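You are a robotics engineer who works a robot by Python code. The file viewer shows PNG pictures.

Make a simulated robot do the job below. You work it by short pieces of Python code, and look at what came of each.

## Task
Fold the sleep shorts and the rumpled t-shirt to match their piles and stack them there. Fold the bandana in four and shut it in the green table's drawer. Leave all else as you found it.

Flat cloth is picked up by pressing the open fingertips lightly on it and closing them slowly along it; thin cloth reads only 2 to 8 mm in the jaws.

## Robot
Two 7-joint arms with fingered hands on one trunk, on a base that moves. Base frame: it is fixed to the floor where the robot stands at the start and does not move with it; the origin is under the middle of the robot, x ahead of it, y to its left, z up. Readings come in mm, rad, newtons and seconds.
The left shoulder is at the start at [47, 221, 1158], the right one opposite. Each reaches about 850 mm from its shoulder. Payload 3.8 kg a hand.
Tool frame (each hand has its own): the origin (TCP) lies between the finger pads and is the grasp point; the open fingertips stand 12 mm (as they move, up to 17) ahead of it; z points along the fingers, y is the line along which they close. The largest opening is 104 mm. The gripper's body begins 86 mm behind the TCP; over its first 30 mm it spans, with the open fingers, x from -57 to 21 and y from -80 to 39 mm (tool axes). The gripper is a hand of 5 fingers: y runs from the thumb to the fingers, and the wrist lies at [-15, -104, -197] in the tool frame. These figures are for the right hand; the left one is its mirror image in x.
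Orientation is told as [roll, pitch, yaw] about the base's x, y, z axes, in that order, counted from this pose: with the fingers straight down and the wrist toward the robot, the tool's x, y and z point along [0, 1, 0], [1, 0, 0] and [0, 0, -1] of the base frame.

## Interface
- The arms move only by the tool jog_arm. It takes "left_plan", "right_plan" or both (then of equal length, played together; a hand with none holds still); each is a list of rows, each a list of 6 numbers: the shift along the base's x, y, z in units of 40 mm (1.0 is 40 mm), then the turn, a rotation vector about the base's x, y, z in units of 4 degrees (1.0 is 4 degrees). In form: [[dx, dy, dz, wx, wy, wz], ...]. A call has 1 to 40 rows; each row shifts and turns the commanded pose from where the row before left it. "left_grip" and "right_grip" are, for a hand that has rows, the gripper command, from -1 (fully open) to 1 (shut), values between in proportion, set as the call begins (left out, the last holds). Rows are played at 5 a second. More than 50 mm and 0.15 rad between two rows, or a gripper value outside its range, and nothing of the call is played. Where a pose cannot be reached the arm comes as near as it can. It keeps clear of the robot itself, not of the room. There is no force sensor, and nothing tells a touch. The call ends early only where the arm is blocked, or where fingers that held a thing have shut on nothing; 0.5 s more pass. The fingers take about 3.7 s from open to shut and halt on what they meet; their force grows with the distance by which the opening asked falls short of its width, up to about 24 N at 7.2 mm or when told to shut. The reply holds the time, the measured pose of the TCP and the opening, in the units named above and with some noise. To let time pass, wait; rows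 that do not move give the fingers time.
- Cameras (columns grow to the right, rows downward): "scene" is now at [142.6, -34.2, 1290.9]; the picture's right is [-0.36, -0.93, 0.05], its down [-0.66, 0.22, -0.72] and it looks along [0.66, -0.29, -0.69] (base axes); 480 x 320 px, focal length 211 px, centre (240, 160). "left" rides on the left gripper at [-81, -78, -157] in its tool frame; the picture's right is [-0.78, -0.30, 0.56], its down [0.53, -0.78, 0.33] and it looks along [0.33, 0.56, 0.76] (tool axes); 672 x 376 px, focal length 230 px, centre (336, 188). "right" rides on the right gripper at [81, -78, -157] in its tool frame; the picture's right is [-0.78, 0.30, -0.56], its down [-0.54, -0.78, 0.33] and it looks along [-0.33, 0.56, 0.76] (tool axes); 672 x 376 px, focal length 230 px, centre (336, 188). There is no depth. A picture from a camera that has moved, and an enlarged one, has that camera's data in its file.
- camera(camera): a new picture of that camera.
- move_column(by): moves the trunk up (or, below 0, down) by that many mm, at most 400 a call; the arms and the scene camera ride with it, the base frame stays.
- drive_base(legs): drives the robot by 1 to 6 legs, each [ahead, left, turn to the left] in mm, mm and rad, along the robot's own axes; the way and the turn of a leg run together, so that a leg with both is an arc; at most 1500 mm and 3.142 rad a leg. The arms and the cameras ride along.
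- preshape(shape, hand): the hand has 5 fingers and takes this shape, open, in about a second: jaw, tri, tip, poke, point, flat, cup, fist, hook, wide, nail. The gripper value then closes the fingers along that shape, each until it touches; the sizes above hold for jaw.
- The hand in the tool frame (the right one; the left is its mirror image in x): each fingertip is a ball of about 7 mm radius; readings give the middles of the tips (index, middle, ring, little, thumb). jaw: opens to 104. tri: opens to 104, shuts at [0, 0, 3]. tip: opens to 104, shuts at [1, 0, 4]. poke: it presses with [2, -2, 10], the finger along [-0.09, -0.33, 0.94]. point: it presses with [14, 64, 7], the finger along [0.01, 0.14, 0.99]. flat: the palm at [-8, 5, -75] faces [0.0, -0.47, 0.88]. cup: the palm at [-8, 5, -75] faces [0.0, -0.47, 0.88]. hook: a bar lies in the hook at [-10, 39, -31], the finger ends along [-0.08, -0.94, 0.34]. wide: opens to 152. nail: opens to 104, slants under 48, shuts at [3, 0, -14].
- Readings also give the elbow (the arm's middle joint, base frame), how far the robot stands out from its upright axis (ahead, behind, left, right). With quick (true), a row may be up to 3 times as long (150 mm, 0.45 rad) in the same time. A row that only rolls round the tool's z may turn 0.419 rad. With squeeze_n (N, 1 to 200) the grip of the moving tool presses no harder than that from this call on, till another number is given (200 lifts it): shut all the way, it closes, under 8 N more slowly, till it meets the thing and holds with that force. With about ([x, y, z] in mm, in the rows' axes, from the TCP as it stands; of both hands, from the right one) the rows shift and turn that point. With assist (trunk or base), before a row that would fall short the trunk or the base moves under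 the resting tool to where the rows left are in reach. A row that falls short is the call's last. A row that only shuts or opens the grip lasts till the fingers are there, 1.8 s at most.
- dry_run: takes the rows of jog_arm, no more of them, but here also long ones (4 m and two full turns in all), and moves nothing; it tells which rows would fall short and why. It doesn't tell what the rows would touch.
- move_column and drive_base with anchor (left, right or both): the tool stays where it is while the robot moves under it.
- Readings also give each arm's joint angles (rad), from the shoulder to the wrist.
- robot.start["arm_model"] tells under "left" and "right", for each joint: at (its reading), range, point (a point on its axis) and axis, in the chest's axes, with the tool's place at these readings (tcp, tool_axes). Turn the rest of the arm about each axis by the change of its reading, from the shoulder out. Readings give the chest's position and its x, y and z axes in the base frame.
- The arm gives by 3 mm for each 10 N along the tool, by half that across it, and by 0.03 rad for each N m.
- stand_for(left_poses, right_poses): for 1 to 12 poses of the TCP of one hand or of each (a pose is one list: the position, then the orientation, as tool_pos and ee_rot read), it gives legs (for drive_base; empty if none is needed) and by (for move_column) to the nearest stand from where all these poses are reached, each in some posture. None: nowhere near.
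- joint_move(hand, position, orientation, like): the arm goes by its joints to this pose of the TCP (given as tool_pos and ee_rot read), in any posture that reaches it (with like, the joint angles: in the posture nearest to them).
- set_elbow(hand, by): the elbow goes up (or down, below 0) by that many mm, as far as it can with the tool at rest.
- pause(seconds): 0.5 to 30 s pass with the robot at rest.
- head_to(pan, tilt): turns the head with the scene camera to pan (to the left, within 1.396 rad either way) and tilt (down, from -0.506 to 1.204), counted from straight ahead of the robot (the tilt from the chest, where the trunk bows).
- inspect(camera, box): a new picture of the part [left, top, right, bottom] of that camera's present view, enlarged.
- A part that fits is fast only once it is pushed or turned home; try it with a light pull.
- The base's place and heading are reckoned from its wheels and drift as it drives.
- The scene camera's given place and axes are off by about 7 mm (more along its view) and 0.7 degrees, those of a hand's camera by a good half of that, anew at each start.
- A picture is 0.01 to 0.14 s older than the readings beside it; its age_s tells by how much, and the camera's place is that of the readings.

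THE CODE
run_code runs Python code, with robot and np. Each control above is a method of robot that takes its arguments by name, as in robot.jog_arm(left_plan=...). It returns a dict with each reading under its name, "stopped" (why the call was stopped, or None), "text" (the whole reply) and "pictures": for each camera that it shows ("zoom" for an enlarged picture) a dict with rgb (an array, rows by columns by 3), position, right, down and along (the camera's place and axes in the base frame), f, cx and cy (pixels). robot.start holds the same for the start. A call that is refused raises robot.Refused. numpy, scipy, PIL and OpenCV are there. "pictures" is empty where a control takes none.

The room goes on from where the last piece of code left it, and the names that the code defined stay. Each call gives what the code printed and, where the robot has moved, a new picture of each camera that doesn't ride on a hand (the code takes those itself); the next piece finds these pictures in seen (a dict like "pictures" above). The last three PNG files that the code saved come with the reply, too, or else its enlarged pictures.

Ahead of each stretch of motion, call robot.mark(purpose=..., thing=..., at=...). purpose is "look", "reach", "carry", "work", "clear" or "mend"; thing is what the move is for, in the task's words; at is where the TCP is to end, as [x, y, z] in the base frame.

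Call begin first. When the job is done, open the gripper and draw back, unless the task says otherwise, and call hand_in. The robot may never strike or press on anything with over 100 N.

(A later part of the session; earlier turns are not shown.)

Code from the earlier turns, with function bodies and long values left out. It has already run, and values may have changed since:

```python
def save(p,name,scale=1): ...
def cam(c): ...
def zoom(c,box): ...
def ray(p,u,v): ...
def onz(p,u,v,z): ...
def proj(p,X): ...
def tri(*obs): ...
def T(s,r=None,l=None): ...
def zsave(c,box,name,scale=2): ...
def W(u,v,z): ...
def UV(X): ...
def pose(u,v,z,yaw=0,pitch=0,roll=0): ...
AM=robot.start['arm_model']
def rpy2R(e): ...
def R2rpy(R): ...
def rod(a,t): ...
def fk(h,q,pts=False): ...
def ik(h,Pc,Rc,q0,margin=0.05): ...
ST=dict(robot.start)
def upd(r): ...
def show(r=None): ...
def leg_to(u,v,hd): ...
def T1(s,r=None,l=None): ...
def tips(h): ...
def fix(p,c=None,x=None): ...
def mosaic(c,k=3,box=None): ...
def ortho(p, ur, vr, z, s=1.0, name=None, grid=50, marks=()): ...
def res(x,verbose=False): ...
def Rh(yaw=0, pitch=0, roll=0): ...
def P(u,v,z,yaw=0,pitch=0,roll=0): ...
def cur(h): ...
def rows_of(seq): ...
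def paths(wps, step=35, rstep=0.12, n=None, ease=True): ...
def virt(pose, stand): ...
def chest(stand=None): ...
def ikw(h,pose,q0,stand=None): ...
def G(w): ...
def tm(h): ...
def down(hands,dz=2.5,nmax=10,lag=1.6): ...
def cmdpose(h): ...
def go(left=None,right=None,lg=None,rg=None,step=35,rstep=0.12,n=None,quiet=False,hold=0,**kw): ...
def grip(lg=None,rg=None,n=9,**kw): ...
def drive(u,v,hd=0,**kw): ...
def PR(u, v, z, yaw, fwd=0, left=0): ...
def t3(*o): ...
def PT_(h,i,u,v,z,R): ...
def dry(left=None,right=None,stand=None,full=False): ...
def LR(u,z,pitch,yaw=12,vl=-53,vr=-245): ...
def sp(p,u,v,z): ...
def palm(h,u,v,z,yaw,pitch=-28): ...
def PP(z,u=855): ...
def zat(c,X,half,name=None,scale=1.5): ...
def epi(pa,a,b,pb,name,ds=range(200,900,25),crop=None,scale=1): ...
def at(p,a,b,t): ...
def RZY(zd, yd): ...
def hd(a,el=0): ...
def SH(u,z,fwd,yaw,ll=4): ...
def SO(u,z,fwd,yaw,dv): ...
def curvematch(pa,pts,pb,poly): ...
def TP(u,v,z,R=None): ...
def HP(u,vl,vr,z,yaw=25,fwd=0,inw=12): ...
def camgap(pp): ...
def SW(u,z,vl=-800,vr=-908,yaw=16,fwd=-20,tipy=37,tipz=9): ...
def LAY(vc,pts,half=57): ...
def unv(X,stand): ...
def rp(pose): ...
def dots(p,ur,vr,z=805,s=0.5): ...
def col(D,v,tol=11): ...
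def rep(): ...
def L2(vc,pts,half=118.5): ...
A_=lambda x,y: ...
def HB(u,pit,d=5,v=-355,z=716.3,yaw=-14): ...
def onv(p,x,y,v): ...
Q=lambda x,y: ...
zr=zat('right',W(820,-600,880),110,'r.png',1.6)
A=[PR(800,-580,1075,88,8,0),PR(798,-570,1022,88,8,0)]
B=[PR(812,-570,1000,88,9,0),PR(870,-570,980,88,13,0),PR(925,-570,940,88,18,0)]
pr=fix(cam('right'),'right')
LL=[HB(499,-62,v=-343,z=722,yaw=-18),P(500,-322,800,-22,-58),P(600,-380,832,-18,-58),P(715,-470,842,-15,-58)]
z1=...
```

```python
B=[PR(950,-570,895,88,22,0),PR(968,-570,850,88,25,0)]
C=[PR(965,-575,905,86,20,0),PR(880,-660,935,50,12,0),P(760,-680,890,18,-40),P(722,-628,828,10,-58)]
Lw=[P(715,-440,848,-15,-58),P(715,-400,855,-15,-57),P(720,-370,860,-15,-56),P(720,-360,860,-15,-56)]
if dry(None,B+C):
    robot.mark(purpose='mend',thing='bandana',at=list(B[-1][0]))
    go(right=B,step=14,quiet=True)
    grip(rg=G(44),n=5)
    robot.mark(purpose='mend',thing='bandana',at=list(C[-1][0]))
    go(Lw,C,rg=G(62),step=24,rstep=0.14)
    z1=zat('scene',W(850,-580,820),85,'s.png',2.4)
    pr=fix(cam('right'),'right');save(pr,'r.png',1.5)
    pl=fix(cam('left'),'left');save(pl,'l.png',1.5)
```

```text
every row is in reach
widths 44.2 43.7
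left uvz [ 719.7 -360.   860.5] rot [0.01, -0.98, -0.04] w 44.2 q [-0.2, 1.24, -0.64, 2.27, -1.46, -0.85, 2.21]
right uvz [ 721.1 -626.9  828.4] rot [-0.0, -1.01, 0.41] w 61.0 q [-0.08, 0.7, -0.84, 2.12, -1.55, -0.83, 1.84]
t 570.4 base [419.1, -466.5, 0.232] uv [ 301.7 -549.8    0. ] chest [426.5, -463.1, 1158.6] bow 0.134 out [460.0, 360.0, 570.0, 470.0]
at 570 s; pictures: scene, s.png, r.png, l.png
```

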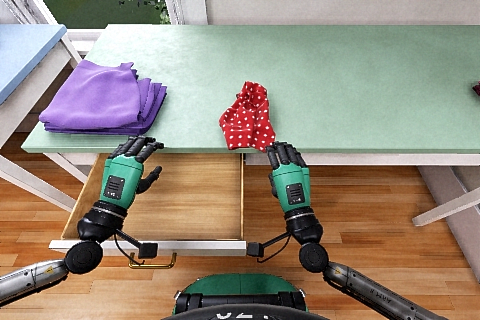

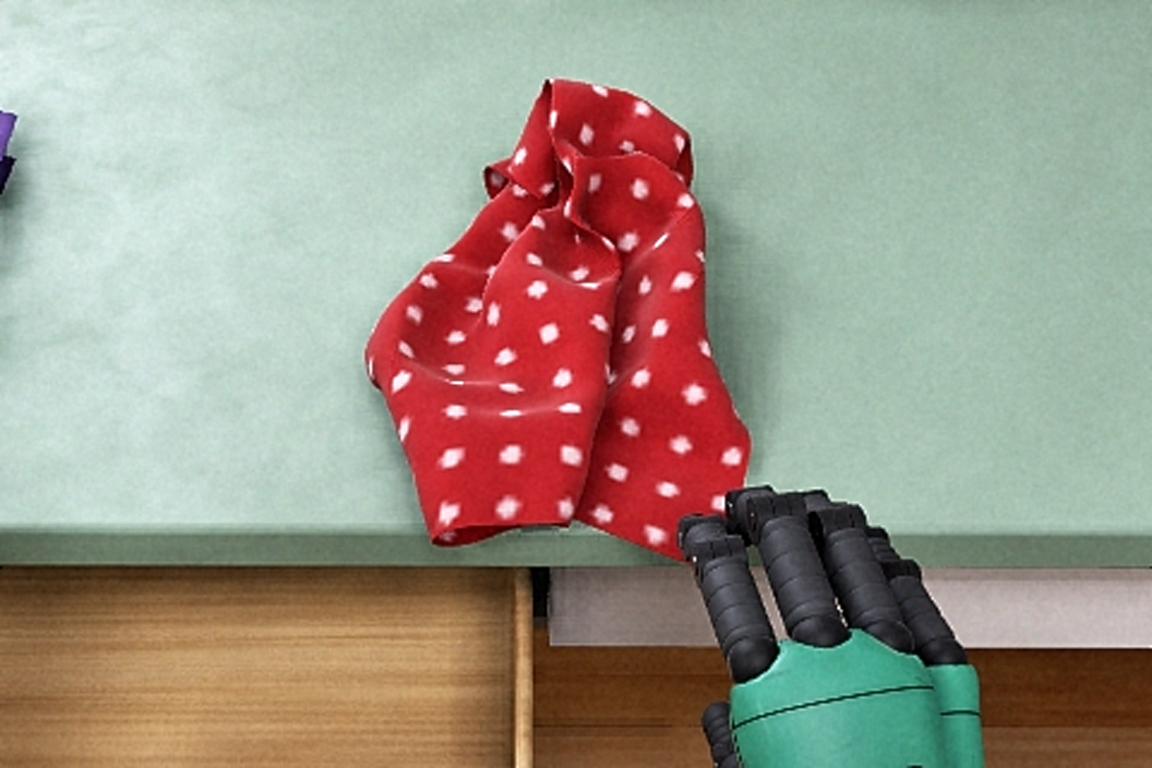

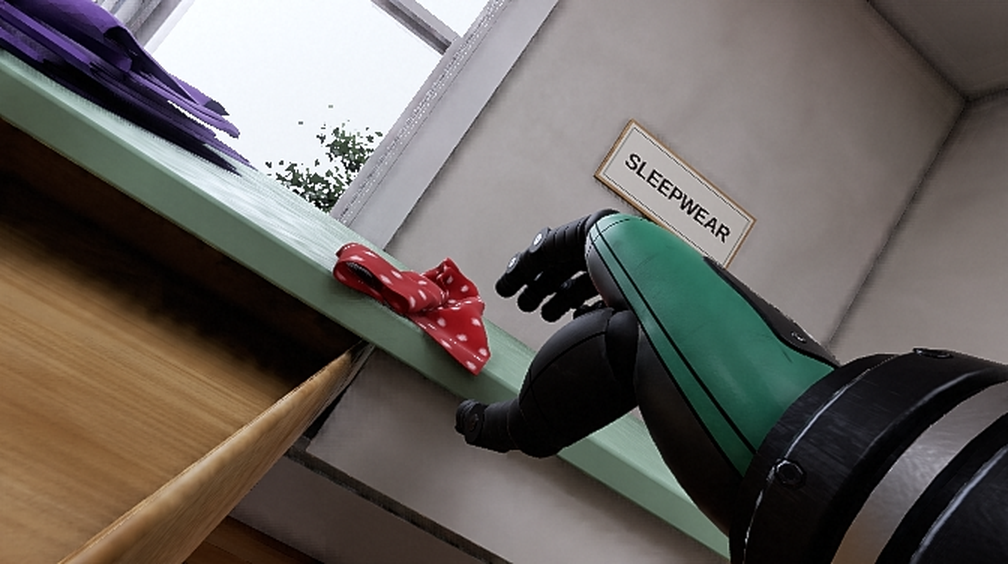

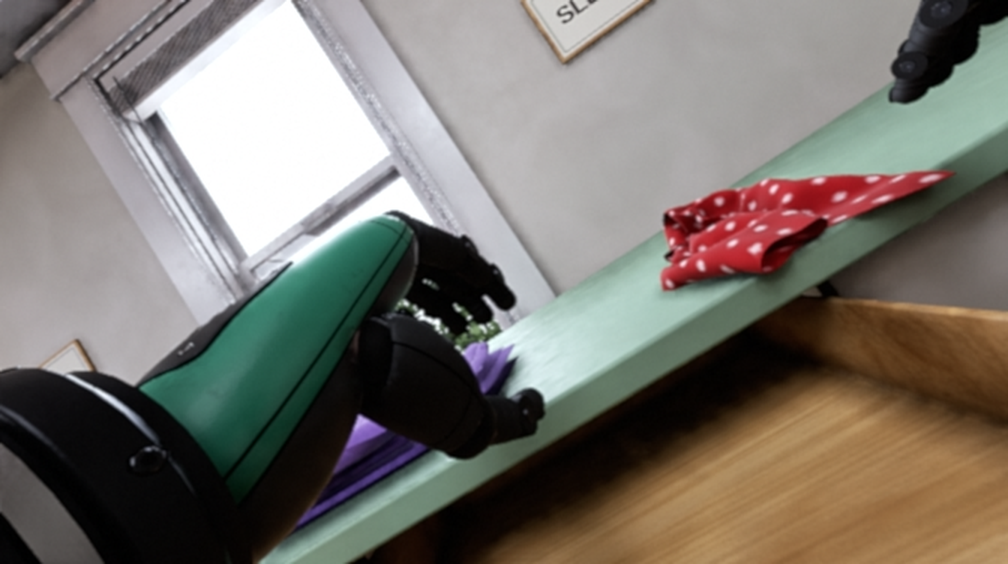

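```python
f=1/1.5
print('corner',t3((pr,477*f,376*f),(pl,954*f,172*f)))
print('dot(1,12)',t3((z1,656,535),(pr,458*f,349*f)))
zr=zat('right',W(785,-620,800),60,'r.png',1.6)
print('edge',UV(onz(z1,800,531,801)))
for x,y in((656,535),(601,515),(668,489),(722,503),(732,457)): print(UV(onz(z1,x,y,805)))
```

```text
corner (array([ 767.2, -637.7,  794.5]), array([4.6, 5.2]))
dot(1,12) (array([ 781. , -614.5,  805.7]), array([11.8,  4.4]))
edge [ 786.5 -668.9  801. ]
[ 782.3 -610.   805. ]
[ 792.6 -588.4  805. ]
[ 805.6 -616.5  805. ]
[ 798.1 -637.9  805. ]
[ 822.2 -644.3  805. ]
at 570 s; pictures: r.png
```

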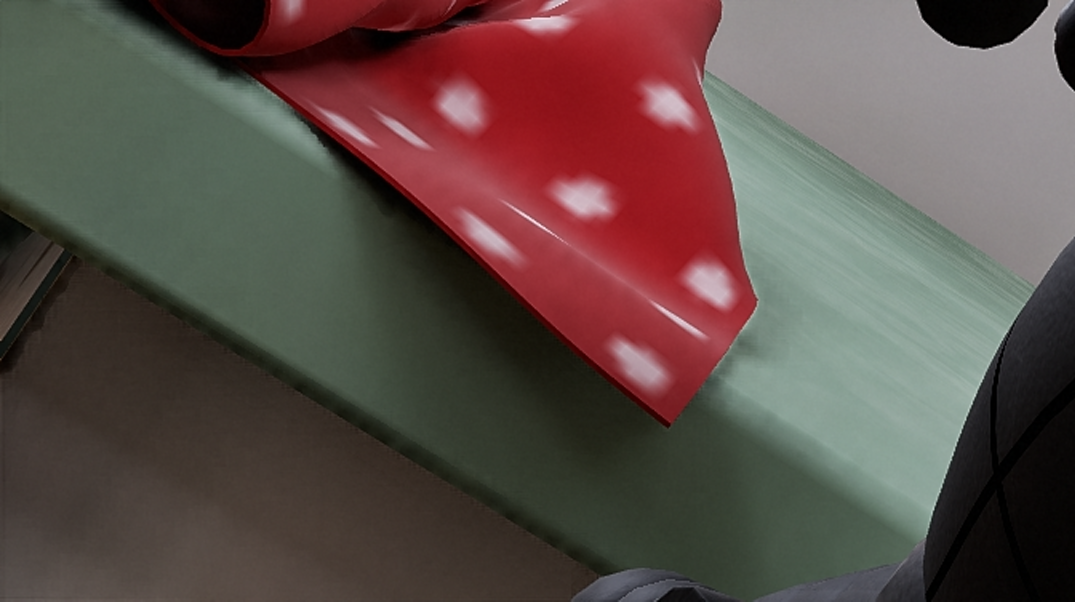

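```python
S1=[P(752,-626,808,10,-65),P(782,-623,807,10,-65),P(783,-623,824,10,-65),P(793,-622,833,10,-65)]
S2=[P(791,-622,820,10,-65)]
if dry(None,S1+S2):
    robot.mark(purpose='mend',thing='bandana',at=list(S2[0][0]))
    go(right=S1,rg=G(38),step=10)
    print(tm('right'))
    zr=zat('right',W(785,-620,810),70,'r.png',1.6)
    zl=zat('left',W(785,-620,810),60,'l.png',1.6)
```

```text
every row is in reach
right off by [-3.6  0.9  1. ]
left uvz [ 718.9 -360.3  860.9] rot [0.01, -0.98, -0.04] w 44.2 q [-0.2, 1.24, -0.64, 2.27, -1.46, -0.85, 2.21]
right uvz [ 789.4 -621.1  834. ] rot [0.01, -1.13, 0.4] w 39.6 q [0.1, 0.6, -0.84, 1.9, -1.66, -0.78, 2.0]
t 573.3 base [419.0, -466.5, 0.232] uv [ 301.6 -549.7    0. ] chest [425.7, -463.6, 1158.5] bow 0.133 out [510.0, 360.0, 570.0, 440.0]
[array([ 802.9, -612.9,  854.8]), array([ 805.5, -629.6,  855.4]), array([ 806.3, -645.8,  857.3]), array([ 798.6, -663.6,  865.6]), array([ 779.6, -623.2,  805.2])]
at 573 s; pictures: scene, r.png, l.png
```

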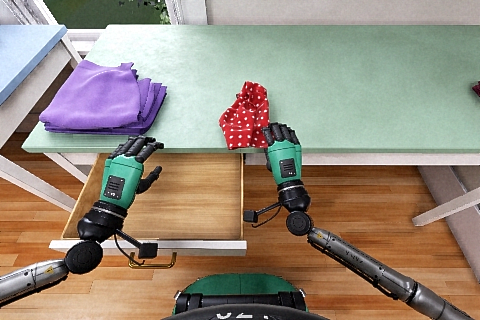

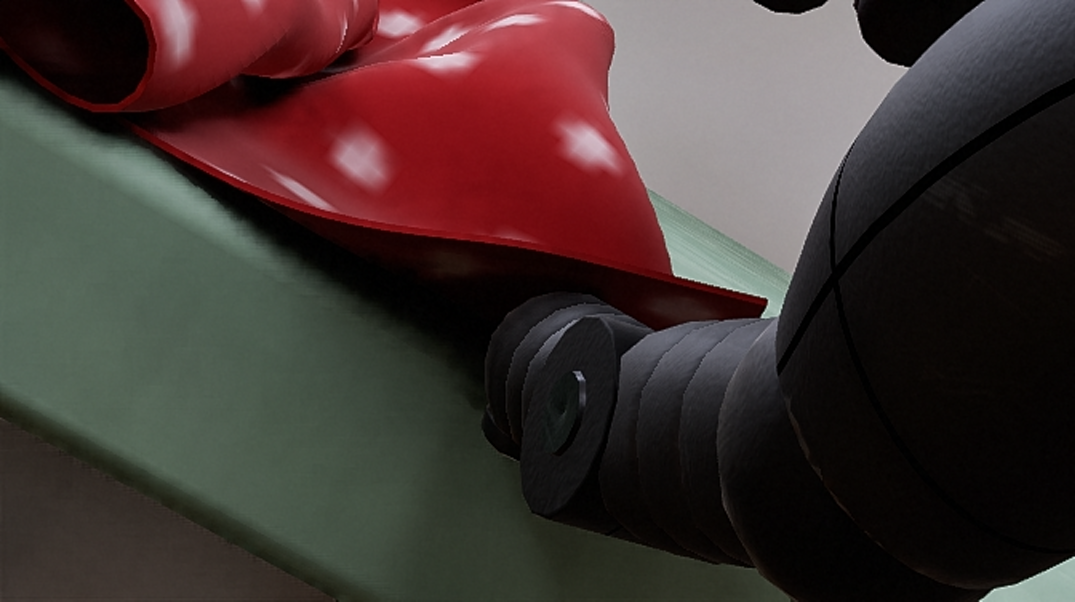

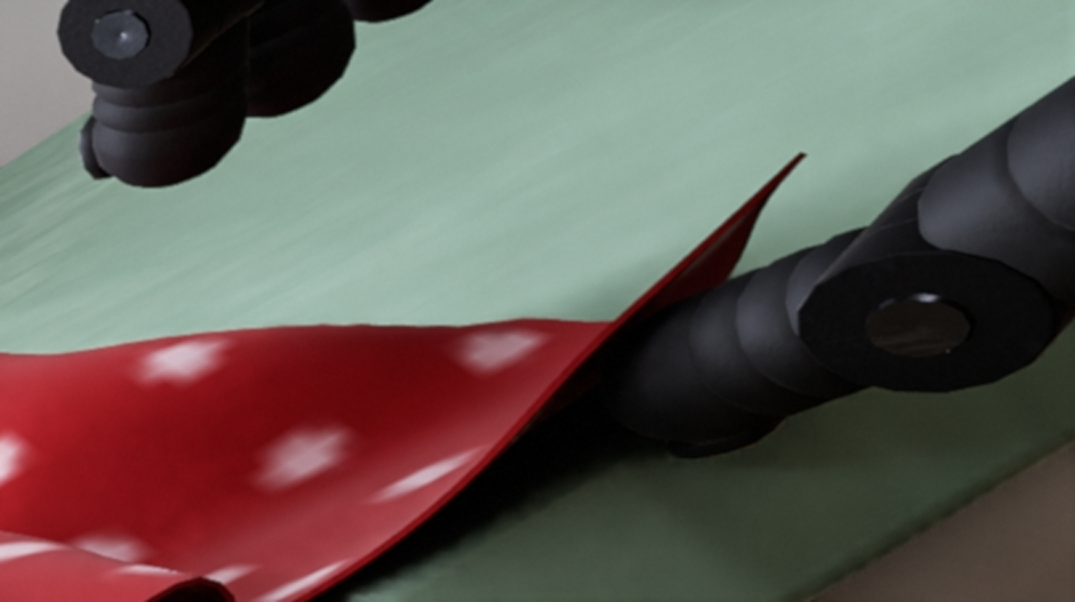

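```python
go(right=[P(789,-624,841,10,-65),P(802,-626,842,10,-65)],step=7,quiet=True)
zl=zat('left',W(785,-620,810),60,'l0.png',1.6)
go(right=[P(797,-626,827,10,-65)],rg=1,n=6,hold=3,squeeze_n=15)
print(ST['right_fingertips'])
zr=zat('right',W(785,-620,820),70,'r.png',1.6)
zl=zat('left',W(785,-620,820),60,'l.png',1.6)
```

```text
left uvz [ 719.5 -360.3  860.4] rot [0.01, -0.98, -0.04] w 44.2 q [-0.2, 1.24, -0.64, 2.27, -1.46, -0.85, 2.21]
right uvz [ 796.6 -625.3  827.6] rot [0.01, -1.14, 0.4] w 0.0 q [0.12, 0.6, -0.84, 1.86, -1.68, -0.79, 2.05]
t 576.9 base [419.1, -466.4, 0.232] uv [ 301.7 -549.7    0. ] chest [426.7, -463.4, 1158.8] bow 0.134 out [510.0, 360.0, 570.0, 440.0]
[[4.0, 6.7, 4.7], [-10.8, 1.1, 3.8], [-27.6, -0.6, 1.0], [-43.4, 1.9, -12.0], [-1.1, -0.7, 2.9]]
at 577 s; pictures: scene, l0.png, r.png, l.png
```

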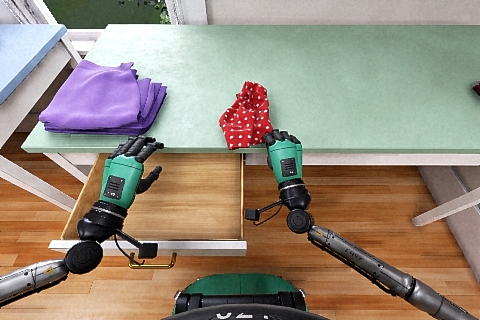

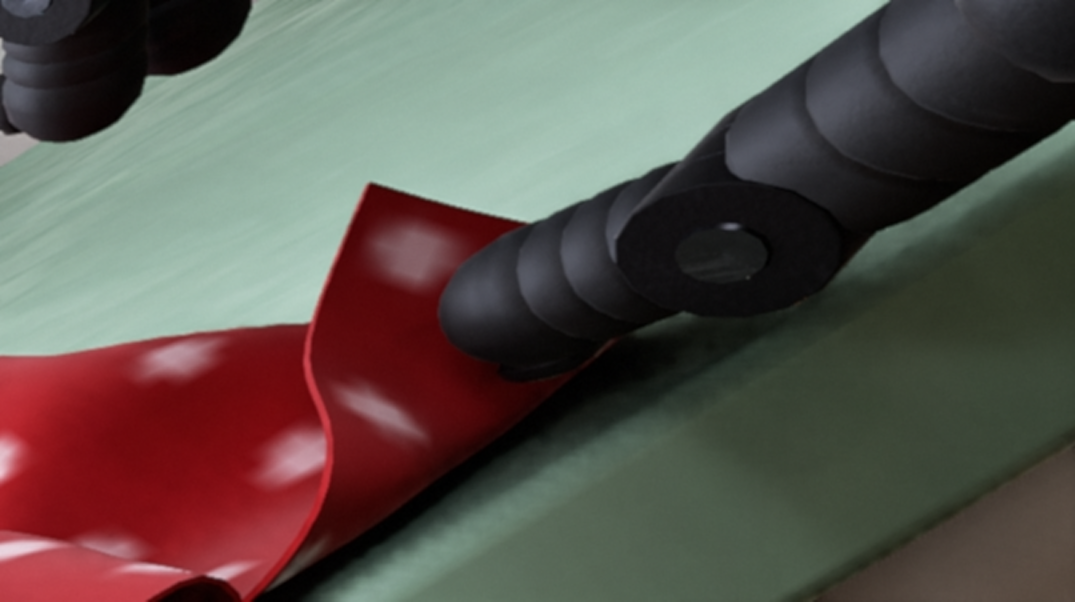

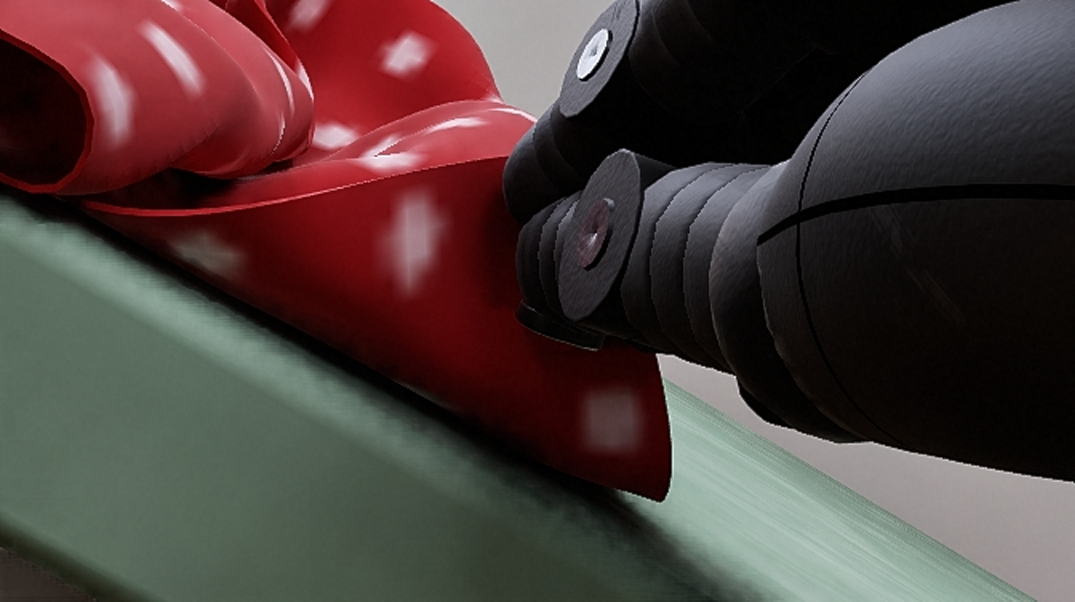

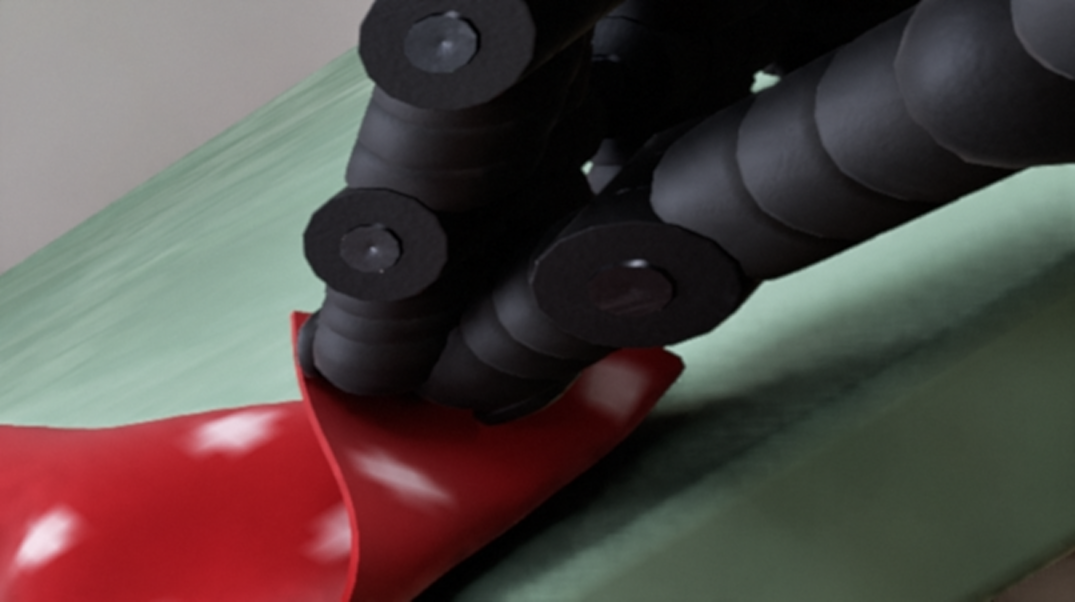

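```python
print(tm('right'))
for v_ in(-615,-625,-635): print(onv(zl,293,313,v_))
def TH_(u,v,z,yaw,pit,w):
    R=Rh(yaw,pit);return (W(u,v,z)-R@np.array([0,-(w/2+7.5),3]),R)
th=tm('right')[4]
go(right=[TH_(th[0]-2,th[1],th[2]-3,10,-62,44)],rg=G(44),n=7,hold=1,quiet=True)
zl=zat('left',W(800,-620,820),60,'l0.png',1.6)
print(tm('right'))
zr=zat('right',W(800,-620,820),70,'r.png',1.6)
```

```text
[array([ 802.9, -620.1,  831.7]), array([ 802.4, -635.2,  827. ]), array([ 802.1, -652.3,  826.6]), array([ 794.3, -669.8,  834.3]), array([ 799.1, -625.9,  825.7])]
[ 804.8 -615.   830. ]
[ 817.  -625.   827.9]
[ 829.1 -635.   825.7]
[array([ 823.2, -614.3,  874.7]), array([ 826.4, -630.3,  874.8]), array([ 826.5, -649. ,  877.2]), array([ 819.2, -665. ,  883.3]), array([ 797. , -626.1,  824. ])]
at 579 s; pictures: scene, l0.png, r.png
```

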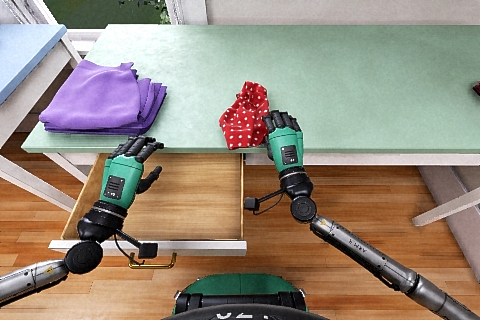

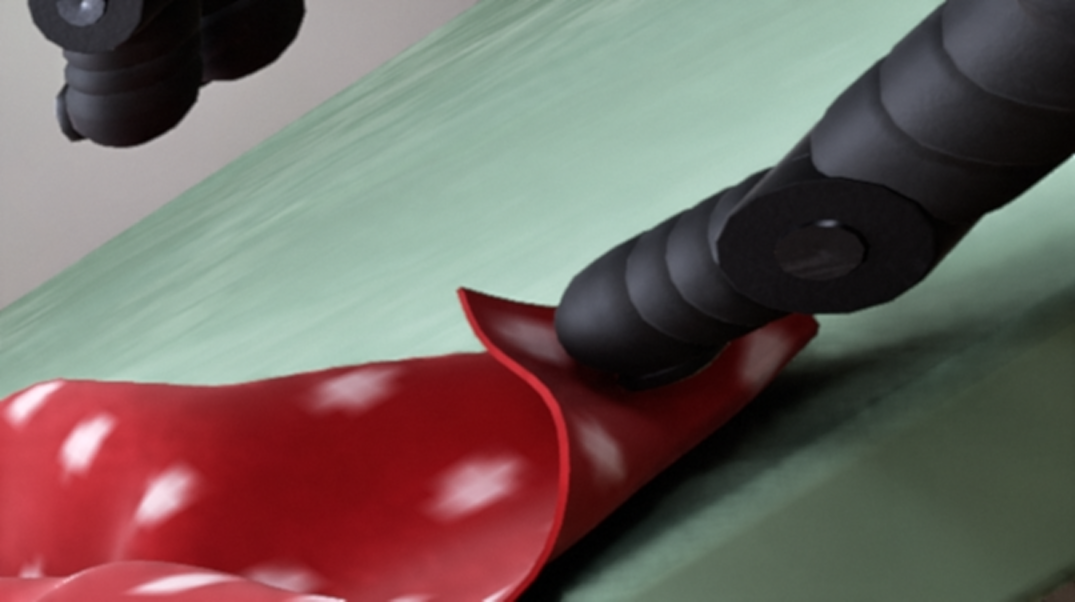

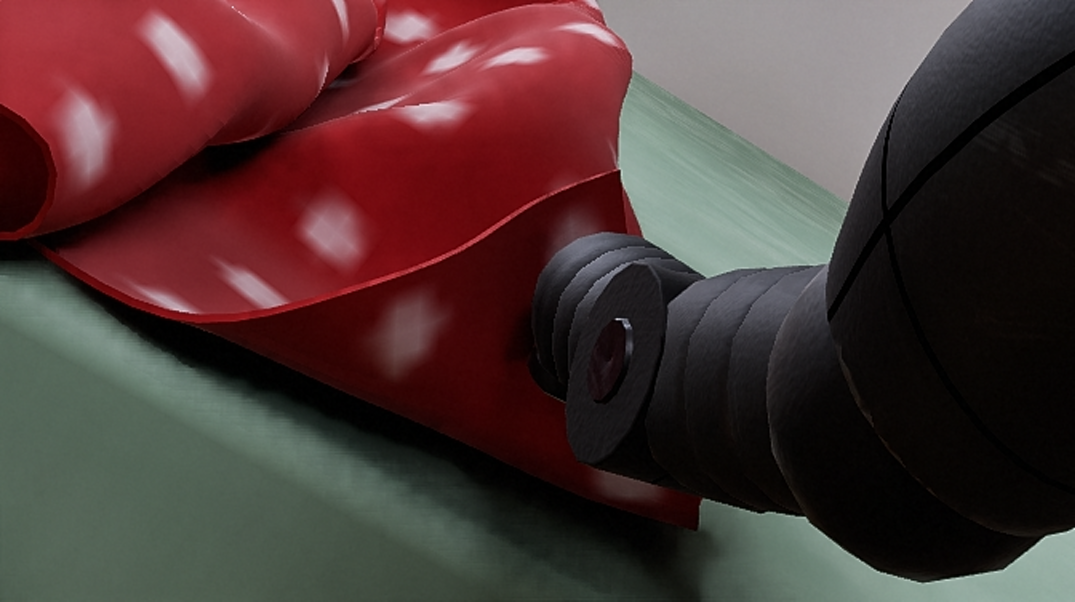

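```python
print('tip',t3((zl,460,289),(zr,619,170)))
S=[TH_(788,-626,822,8,-35,40),TH_(786,-626,816,5,-8,40)]
if dry(None,S):
    go(right=S,rg=G(38),step=14,rstep=0.1)
    print(tm('right'))
    zl=zat('left',W(810,-620,820),60,'l0.png',1.6)
    zr=zat('right',W(810,-620,820),70,'r.png',1.6)
```

```text
tip (array([ 809.3, -622. ,  829.3]), array([41. , 47.6]))
every row is in reach
left uvz [ 719.6 -360.2  860.3] rot [0.01, -0.98, -0.04] w 44.2 q [-0.2, 1.24, -0.64, 2.27, -1.46, -0.85, 2.21]
right uvz [ 812.2 -622.8  823.4] rot [-0.0, -0.14, 0.32] w 36.6 q [0.54, 0.48, -0.75, 2.0, 0.11, -1.35, 0.78]
t 581.4 base [419.1, -466.4, 0.232] uv [ 301.7 -549.7    0. ] chest [426.6, -463.3, 1159.2] bow 0.134 out [570.0, 360.0, 570.0, 410.0]
[array([ 838.1, -614.2,  823. ]), array([ 839.2, -631.5,  823.2]), array([ 839.8, -648.4,  827.5]), array([ 843.1, -663.3,  838.7]), array([ 785.7, -625.6,  816.8])]
at 582 s; pictures: scene, l0.png, r.png
```

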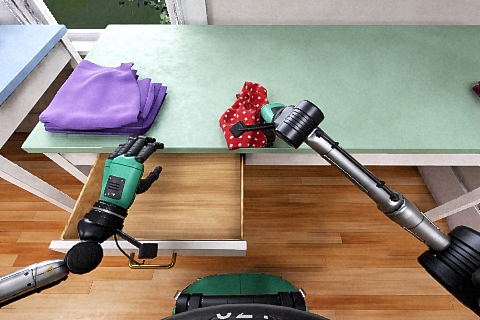

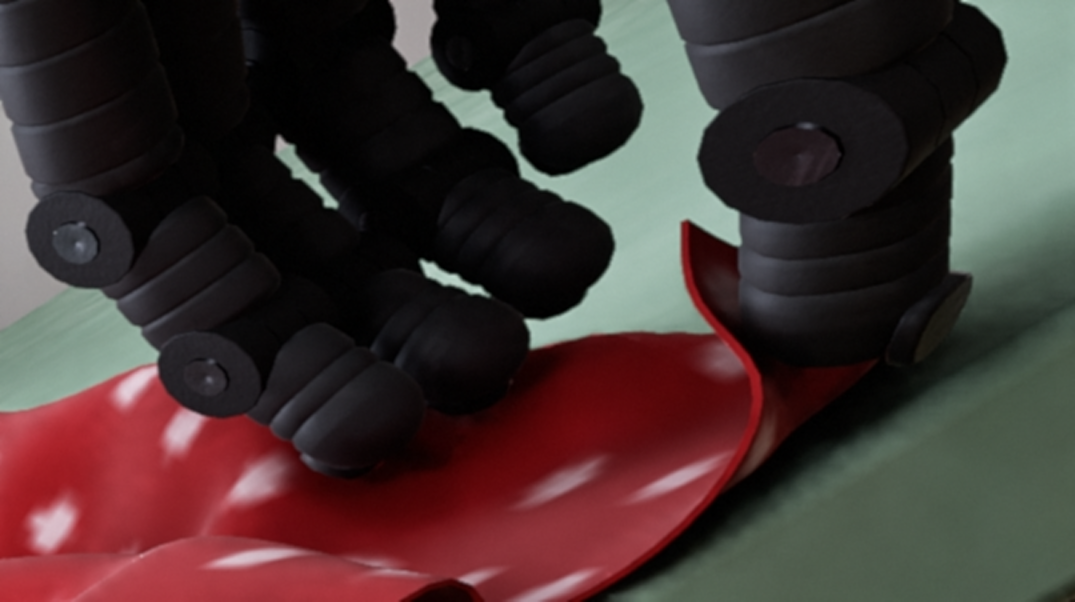

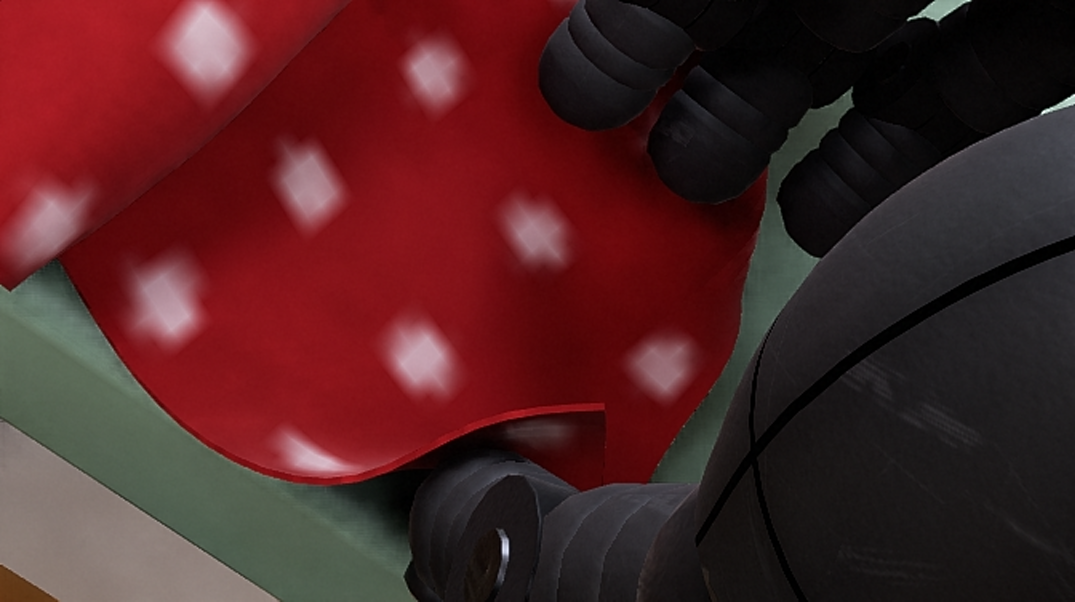

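```python
go(right=[P(804,-626,820,5,-10),P(797,-627,818,5,-10)],rg=1,n=6,hold=3,squeeze_n=20)
print(ST['right_fingertips'])
zl=zat('left',W(800,-620,820),60,'l0.png',1.6)
zr=zat('right',W(800,-620,820),70,'r.png',1.6)
```

```text
left uvz [ 719.6 -360.3  860.4] rot [0.01, -0.98, -0.04] w 44.2 q [-0.2, 1.24, -0.64, 2.27, -1.46, -0.85, 2.21]
right uvz [ 796.5 -626.5  818.6] rot [0.0, -0.17, 0.32] w 0.0 q [0.47, 0.52, -0.75, 2.07, 0.05, -1.32, 0.82]
t 583.6 base [419.1, -466.4, 0.232] uv [ 301.7 -549.7    0. ] chest [426.6, -463.4, 1159.2] bow 0.134 out [530.0, 360.0, 570.0, 420.0]
[[4.5, 3.3, 3.7], [-11.0, 3.0, 3.7], [-28.7, -0.5, -0.3], [-43.1, 1.3, -11.1], [-2.4, -5.6, 4.2]]
at 584 s; pictures: scene, l0.png, r.png
```

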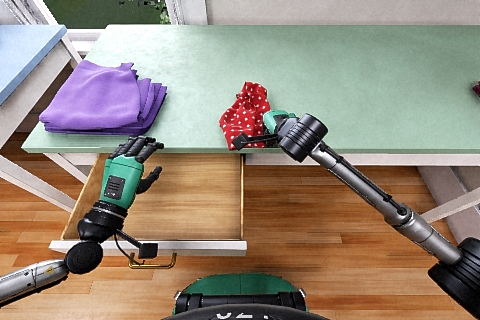

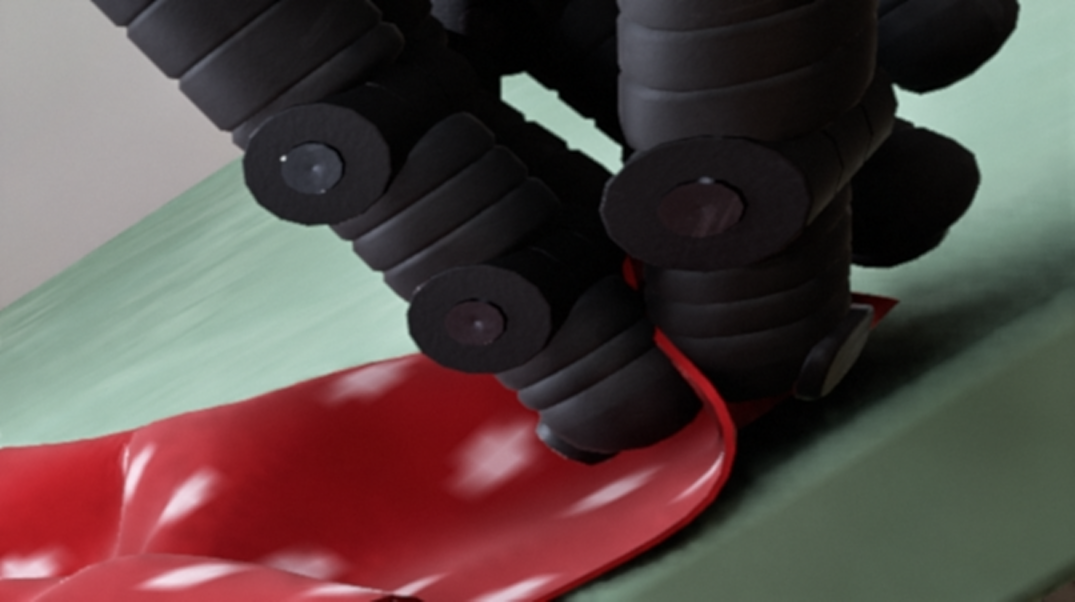

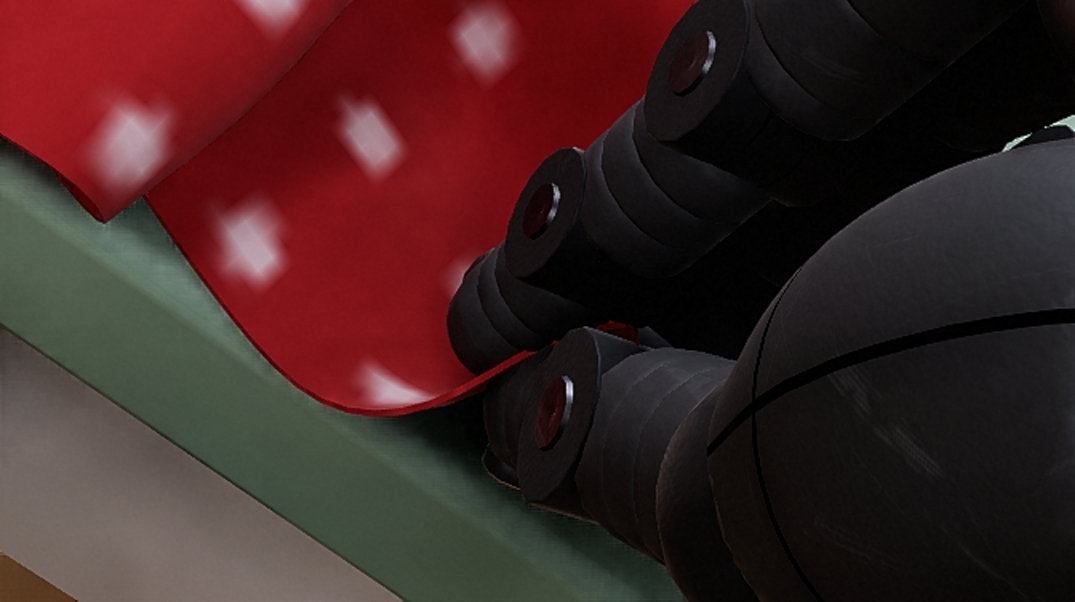

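```python
S=[P(830,-630,900,5,-15),P(870,-620,1040,5,-28),P(890,-610,1200,5,-45)]
if dry(None,S):
    robot.mark(purpose='mend',thing='bandana',at=list(S[-1][0]))
    go(right=S,step=26,hold=3)
    print(ST['right_fingertips'])
    z1=zat('scene',W(880,-600,960),110,'s.png',2.4)
    pl=fix(cam('left'),'left');save(pl,'l.png',1.5)
    pr=fix(cam('right'),'right');save(pr,'r.png',1.5)
```

```text
every row is in reach
left uvz [ 719.6 -360.3  860.4] rot [0.01, -0.98, -0.04] w 44.2 q [-0.2, 1.24, -0.64, 2.27, -1.46, -0.85, 2.21]
right uvz [ 889.6 -609.3 1201. ] rot [0.0, -0.79, 0.32] w 0.0 q [1.12, 0.32, -0.6, 2.07, 0.06, -1.47, 0.66]
t 587.9 base [419.1, -466.4, 0.232] uv [ 301.7 -549.7    0. ] chest [426.6, -463.4, 1159.2] bow 0.134 out [610.0, 360.0, 570.0, 360.0]
[[7.2, 2.4, 4.2], [-12.4, 2.1, 4.3], [-28.7, -0.5, -0.3], [-43.1, 1.3, -11.1], [-0.2, -4.3, 3.5]]
at 591 s; pictures: scene, s.png, l.png, r.png
```

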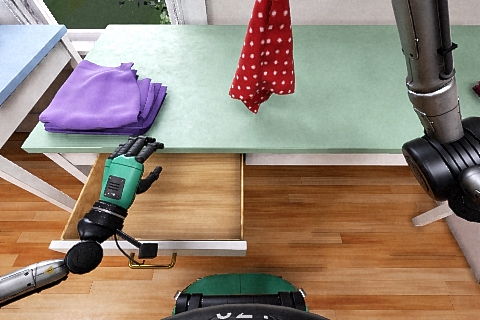

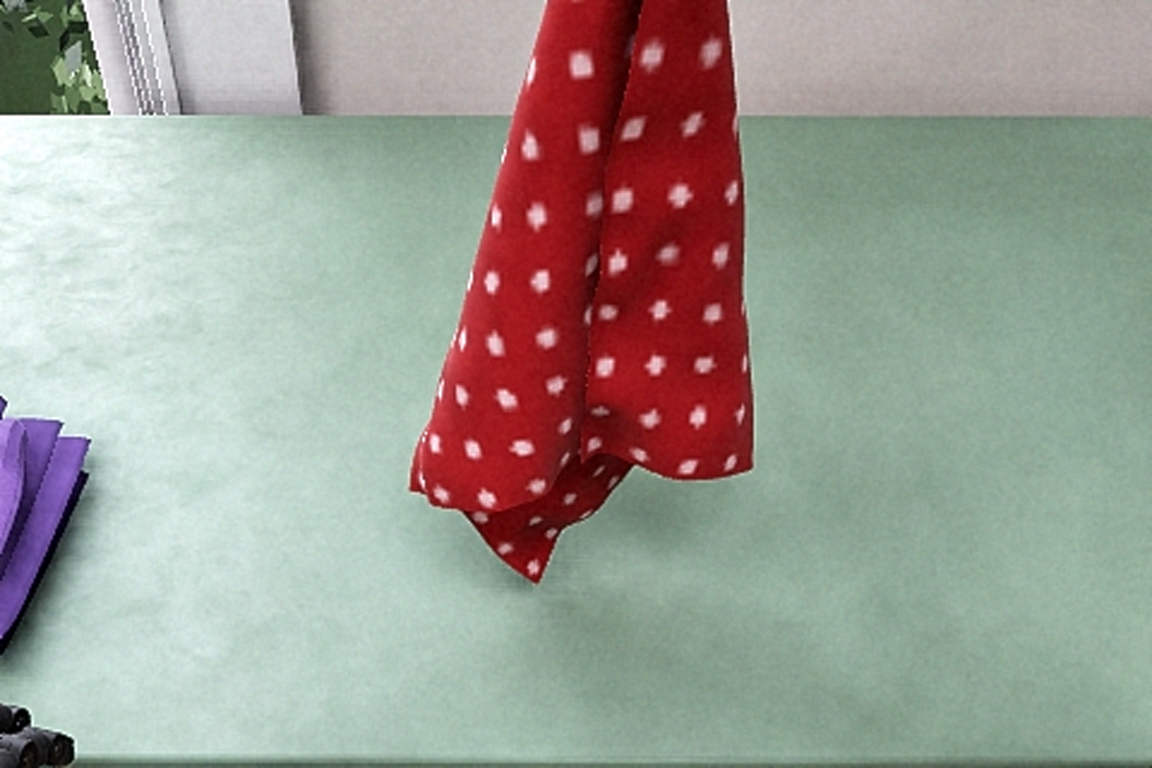

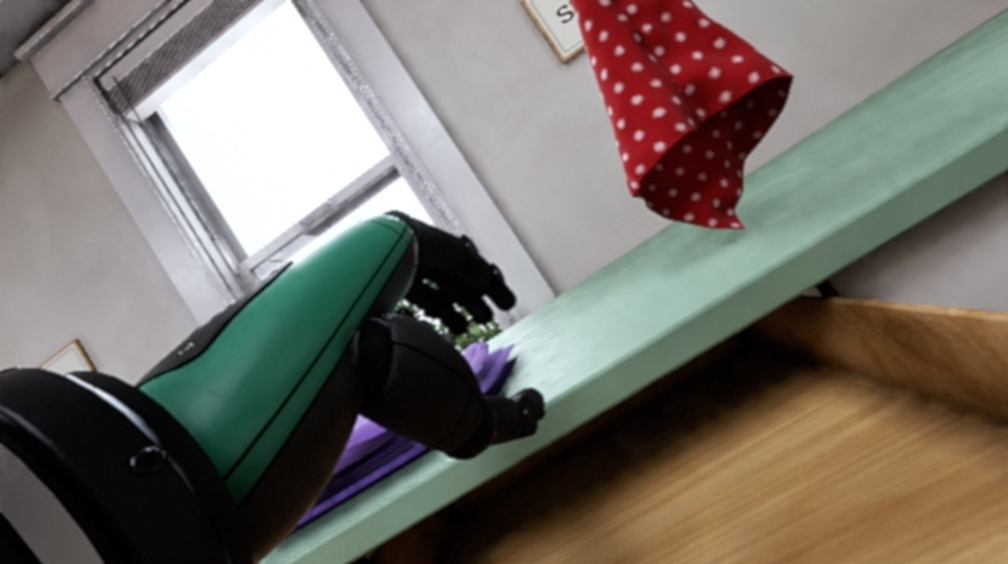

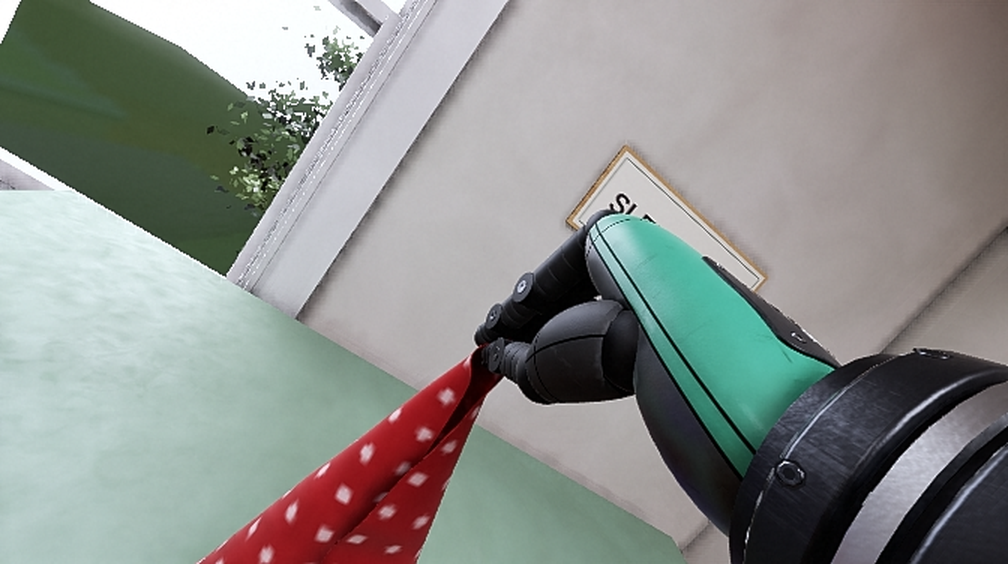

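```python
z2=zat('scene',W(860,-590,930),42,'s.png',2.2)
zl=zat('left',W(860,-590,925),60,'l.png',1.6)
zr=zat('right',W(870,-600,1100),100,'r.png',1.6)
```

```text
at 591 s; pictures: s.png, l.png, r.png
```

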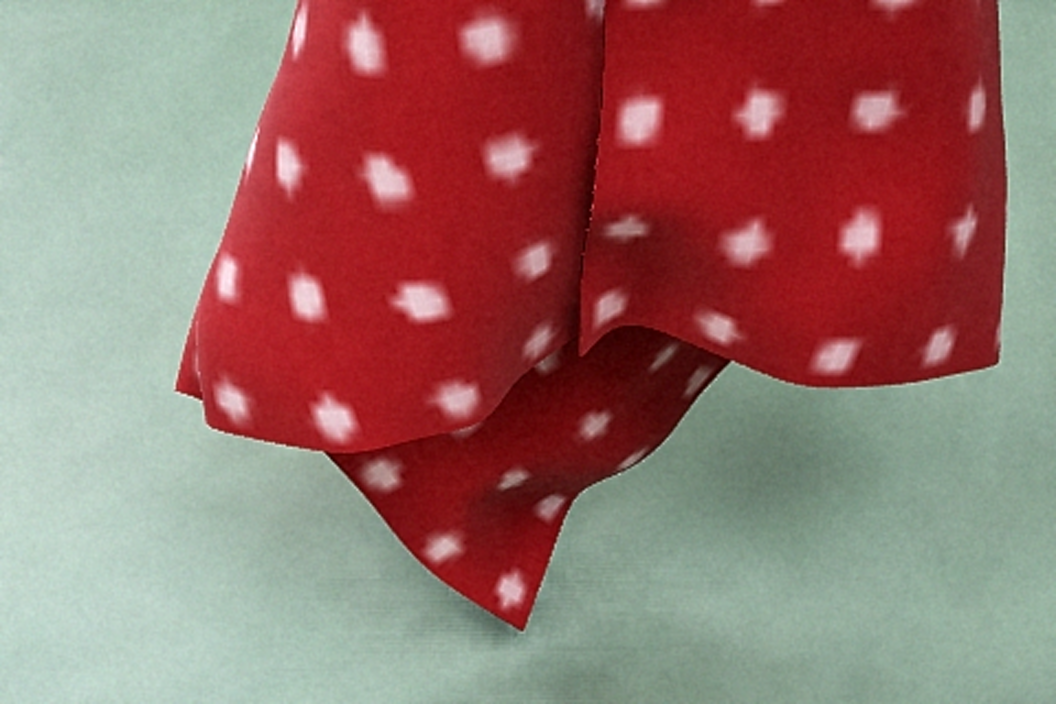

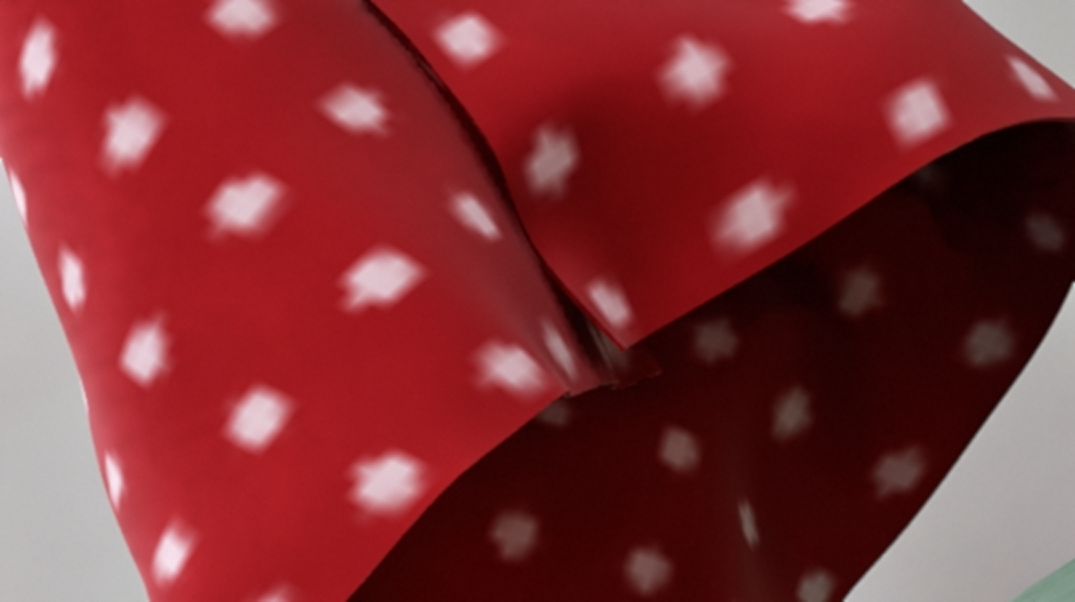

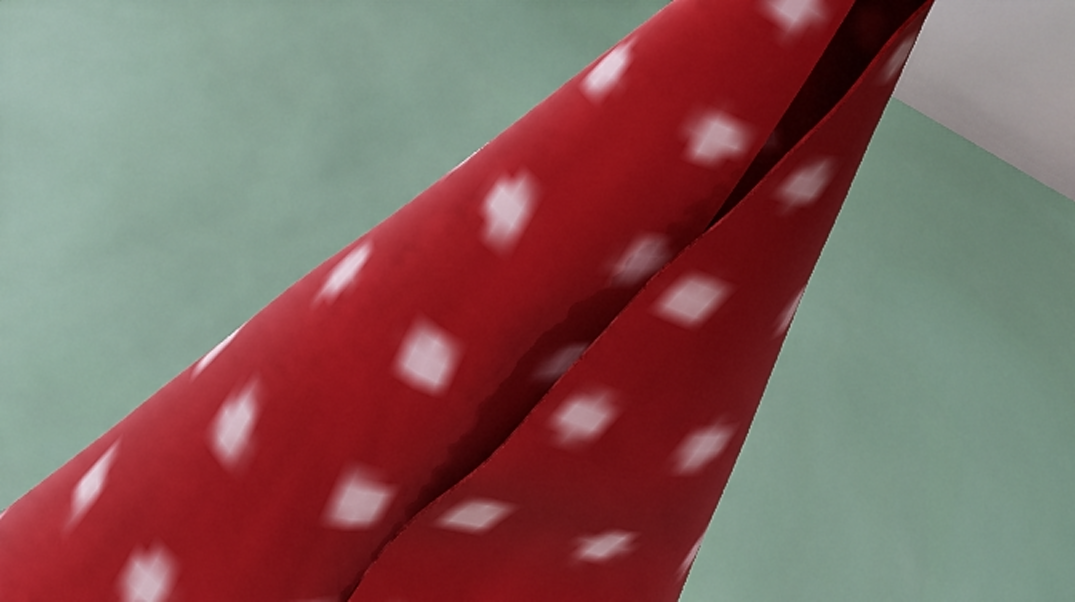

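```python
print('corner',t3((z2,581,355),(zl,625,350)))
for nm,a,b in(('d13,13',(609,305),(607,302)),('d12,13',(626,228),(552,160)),('d11,13',(639,119),(466,37)),('d13,12',(717,327),(752,215)),('d12,12',(746,243),(694,72)),('d13,11',(836,355),(917,110)),('L a',(539,341),(556,346)),('L b',(533,259),(474,215)),('L c',(457,399),(510,366)),('L d',(420,301),(381,277)),('L e',(507,158),(355,108)),('L f',(334,419),(387,484))):
    print(nm,t3((z2,*a),(zl,*b)))
```

```text
corner (array([ 876.6, -604.2,  913.9]), array([11.4, 17.2]))
d13,13 (array([ 881.4, -609.3,  922.4]), array([10.7, 15.8]))
d12,13 (array([ 874.7, -610.3,  945. ]), array([12.4, 17.7]))
d11,13 (array([ 874.4, -610.4,  968.7]), array([12.1, 16.4]))
d13,12 (array([ 876.6, -630.9,  920.3]), array([12.3, 19.2]))
d12,12 (array([ 872.3, -633.2,  943.2]), array([12.1, 18.2]))
d13,11 (array([ 869.8, -654.1,  918.6]), array([12.4, 20.7]))
L a (array([ 873.8, -594.9,  920.1]), array([ 9.3, 13.7]))
L b (array([ 867.9, -592.2,  943.5]), array([11.5, 16.3]))
L c (array([ 857.4, -578. ,  919.5]), array([ 9.5, 14.2]))
L d (array([ 858.1, -570.4,  941.8]), array([11.1, 15.6]))
L e (array([ 865.6, -585.8,  967.1]), array([11.2, 14.9]))
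L f (array([ 857.2, -553.9,  915.2]), array([ 8.9, 12.9]))
at 591 s; pictures: none, as the robot has not moved
```

```python
for yaw in(-15,-30):
  for vv in(-628,-520):
    print(yaw,vv);dry([P(780,vv+100,870,yaw,-95),P(830,vv+15,895,yaw,-122),P(885,vv,933,yaw,-125)],None)
q=np.array(ST['left_joint angles'])
for p_ in [P(780,-528,870,-20,-95),P(830,-613,895,-20,-122),P(885,-628,933,-20,-125)]: q,e,er,el=ikw('left',p_,q);print(np.round(q,2),round(e,1),UV(el))
print(AM['left']['range'])
```

```text
-15 -628
left hand would fall short: row 2, 3 (row 2: the arm is stretched; short by 9.0 mm and 0.035 rad; the last pose is in reach with the trunk moved by -100.0 mm; with assist the robot looks for a place from which the rows are in reach)
-15 -520
left hand would fall short: row 3 (row 3: joint 7 at its end (1 is at the shoulder); short by 7.0 mm and 0.0 rad; the last pose is in reach with the trunk moved by -50.0 mm; with assist the robot looks for a place from which the rows are in reach)
-30 -628
left hand would fall short: row 2, 3 (row 2: joint 7 at its end (1 is at the shoulder); short by 10.0 mm and 0.052 rad; the last pose is in reach with the trunk moved by -100.0 mm; with assist the robot looks for a place from which the rows are in reach)
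-30 -520
left hand would fall short: row 3 (row 3: joint 6, 7 at its end (1 is at the shoulder); short by 56.0 mm and 0.035 rad; the last pose is in reach with the trunk moved by -100.0 mm; with assist the robot looks for a place from which the rows are in reach)
[ 0.4  0.5 -1.1  1.5 -2.2 -1.2  2.5] 0.0 [ 425.2 -217.5  892.7]
[ 0.8 -0.3 -1.2  0.2 -2.3 -1.9  2.9] 5.9 [ 524.4 -434.5  944.6]
[ 0.9 -0.3 -1.2  0.2 -2.3 -1.8  2.9] 17.6 [ 545.7 -438.5  966.8]
[[-1.15192, 2.96706], [-0.40143, 2.56563], [-2.56563, 2.56563], [0.03491, 2.51327], [-2.86234, 2.86234], [-2.00713, 2.00713], [-3.00197, 3.00197]]
at 591 s; pictures: scene
```

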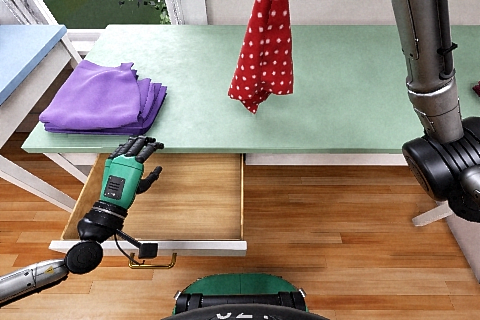

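```python
for (uu,vv,zz) in((800,-500,1320),(780,-470,1320),(760,-470,1300)):
    c=np.array([uu-8,vv-18,zz-268])
    print(uu,vv,zz)
    dry([P(720,-420,900,-15,-75),P(c[0]-75,c[1]+25,c[2]-60,-15,-115),P(c[0]-20,c[1]+5,c[2]-30,-15,-128),P(c[0],c[1],c[2],-15,-128)],[P(uu,vv,zz,5,-45)])
```

```text
800 -500 1320
every row is in reach
780 -470 1320
every row is in reach
760 -470 1300
every row is in reach
at 591 s; pictures: scene
```

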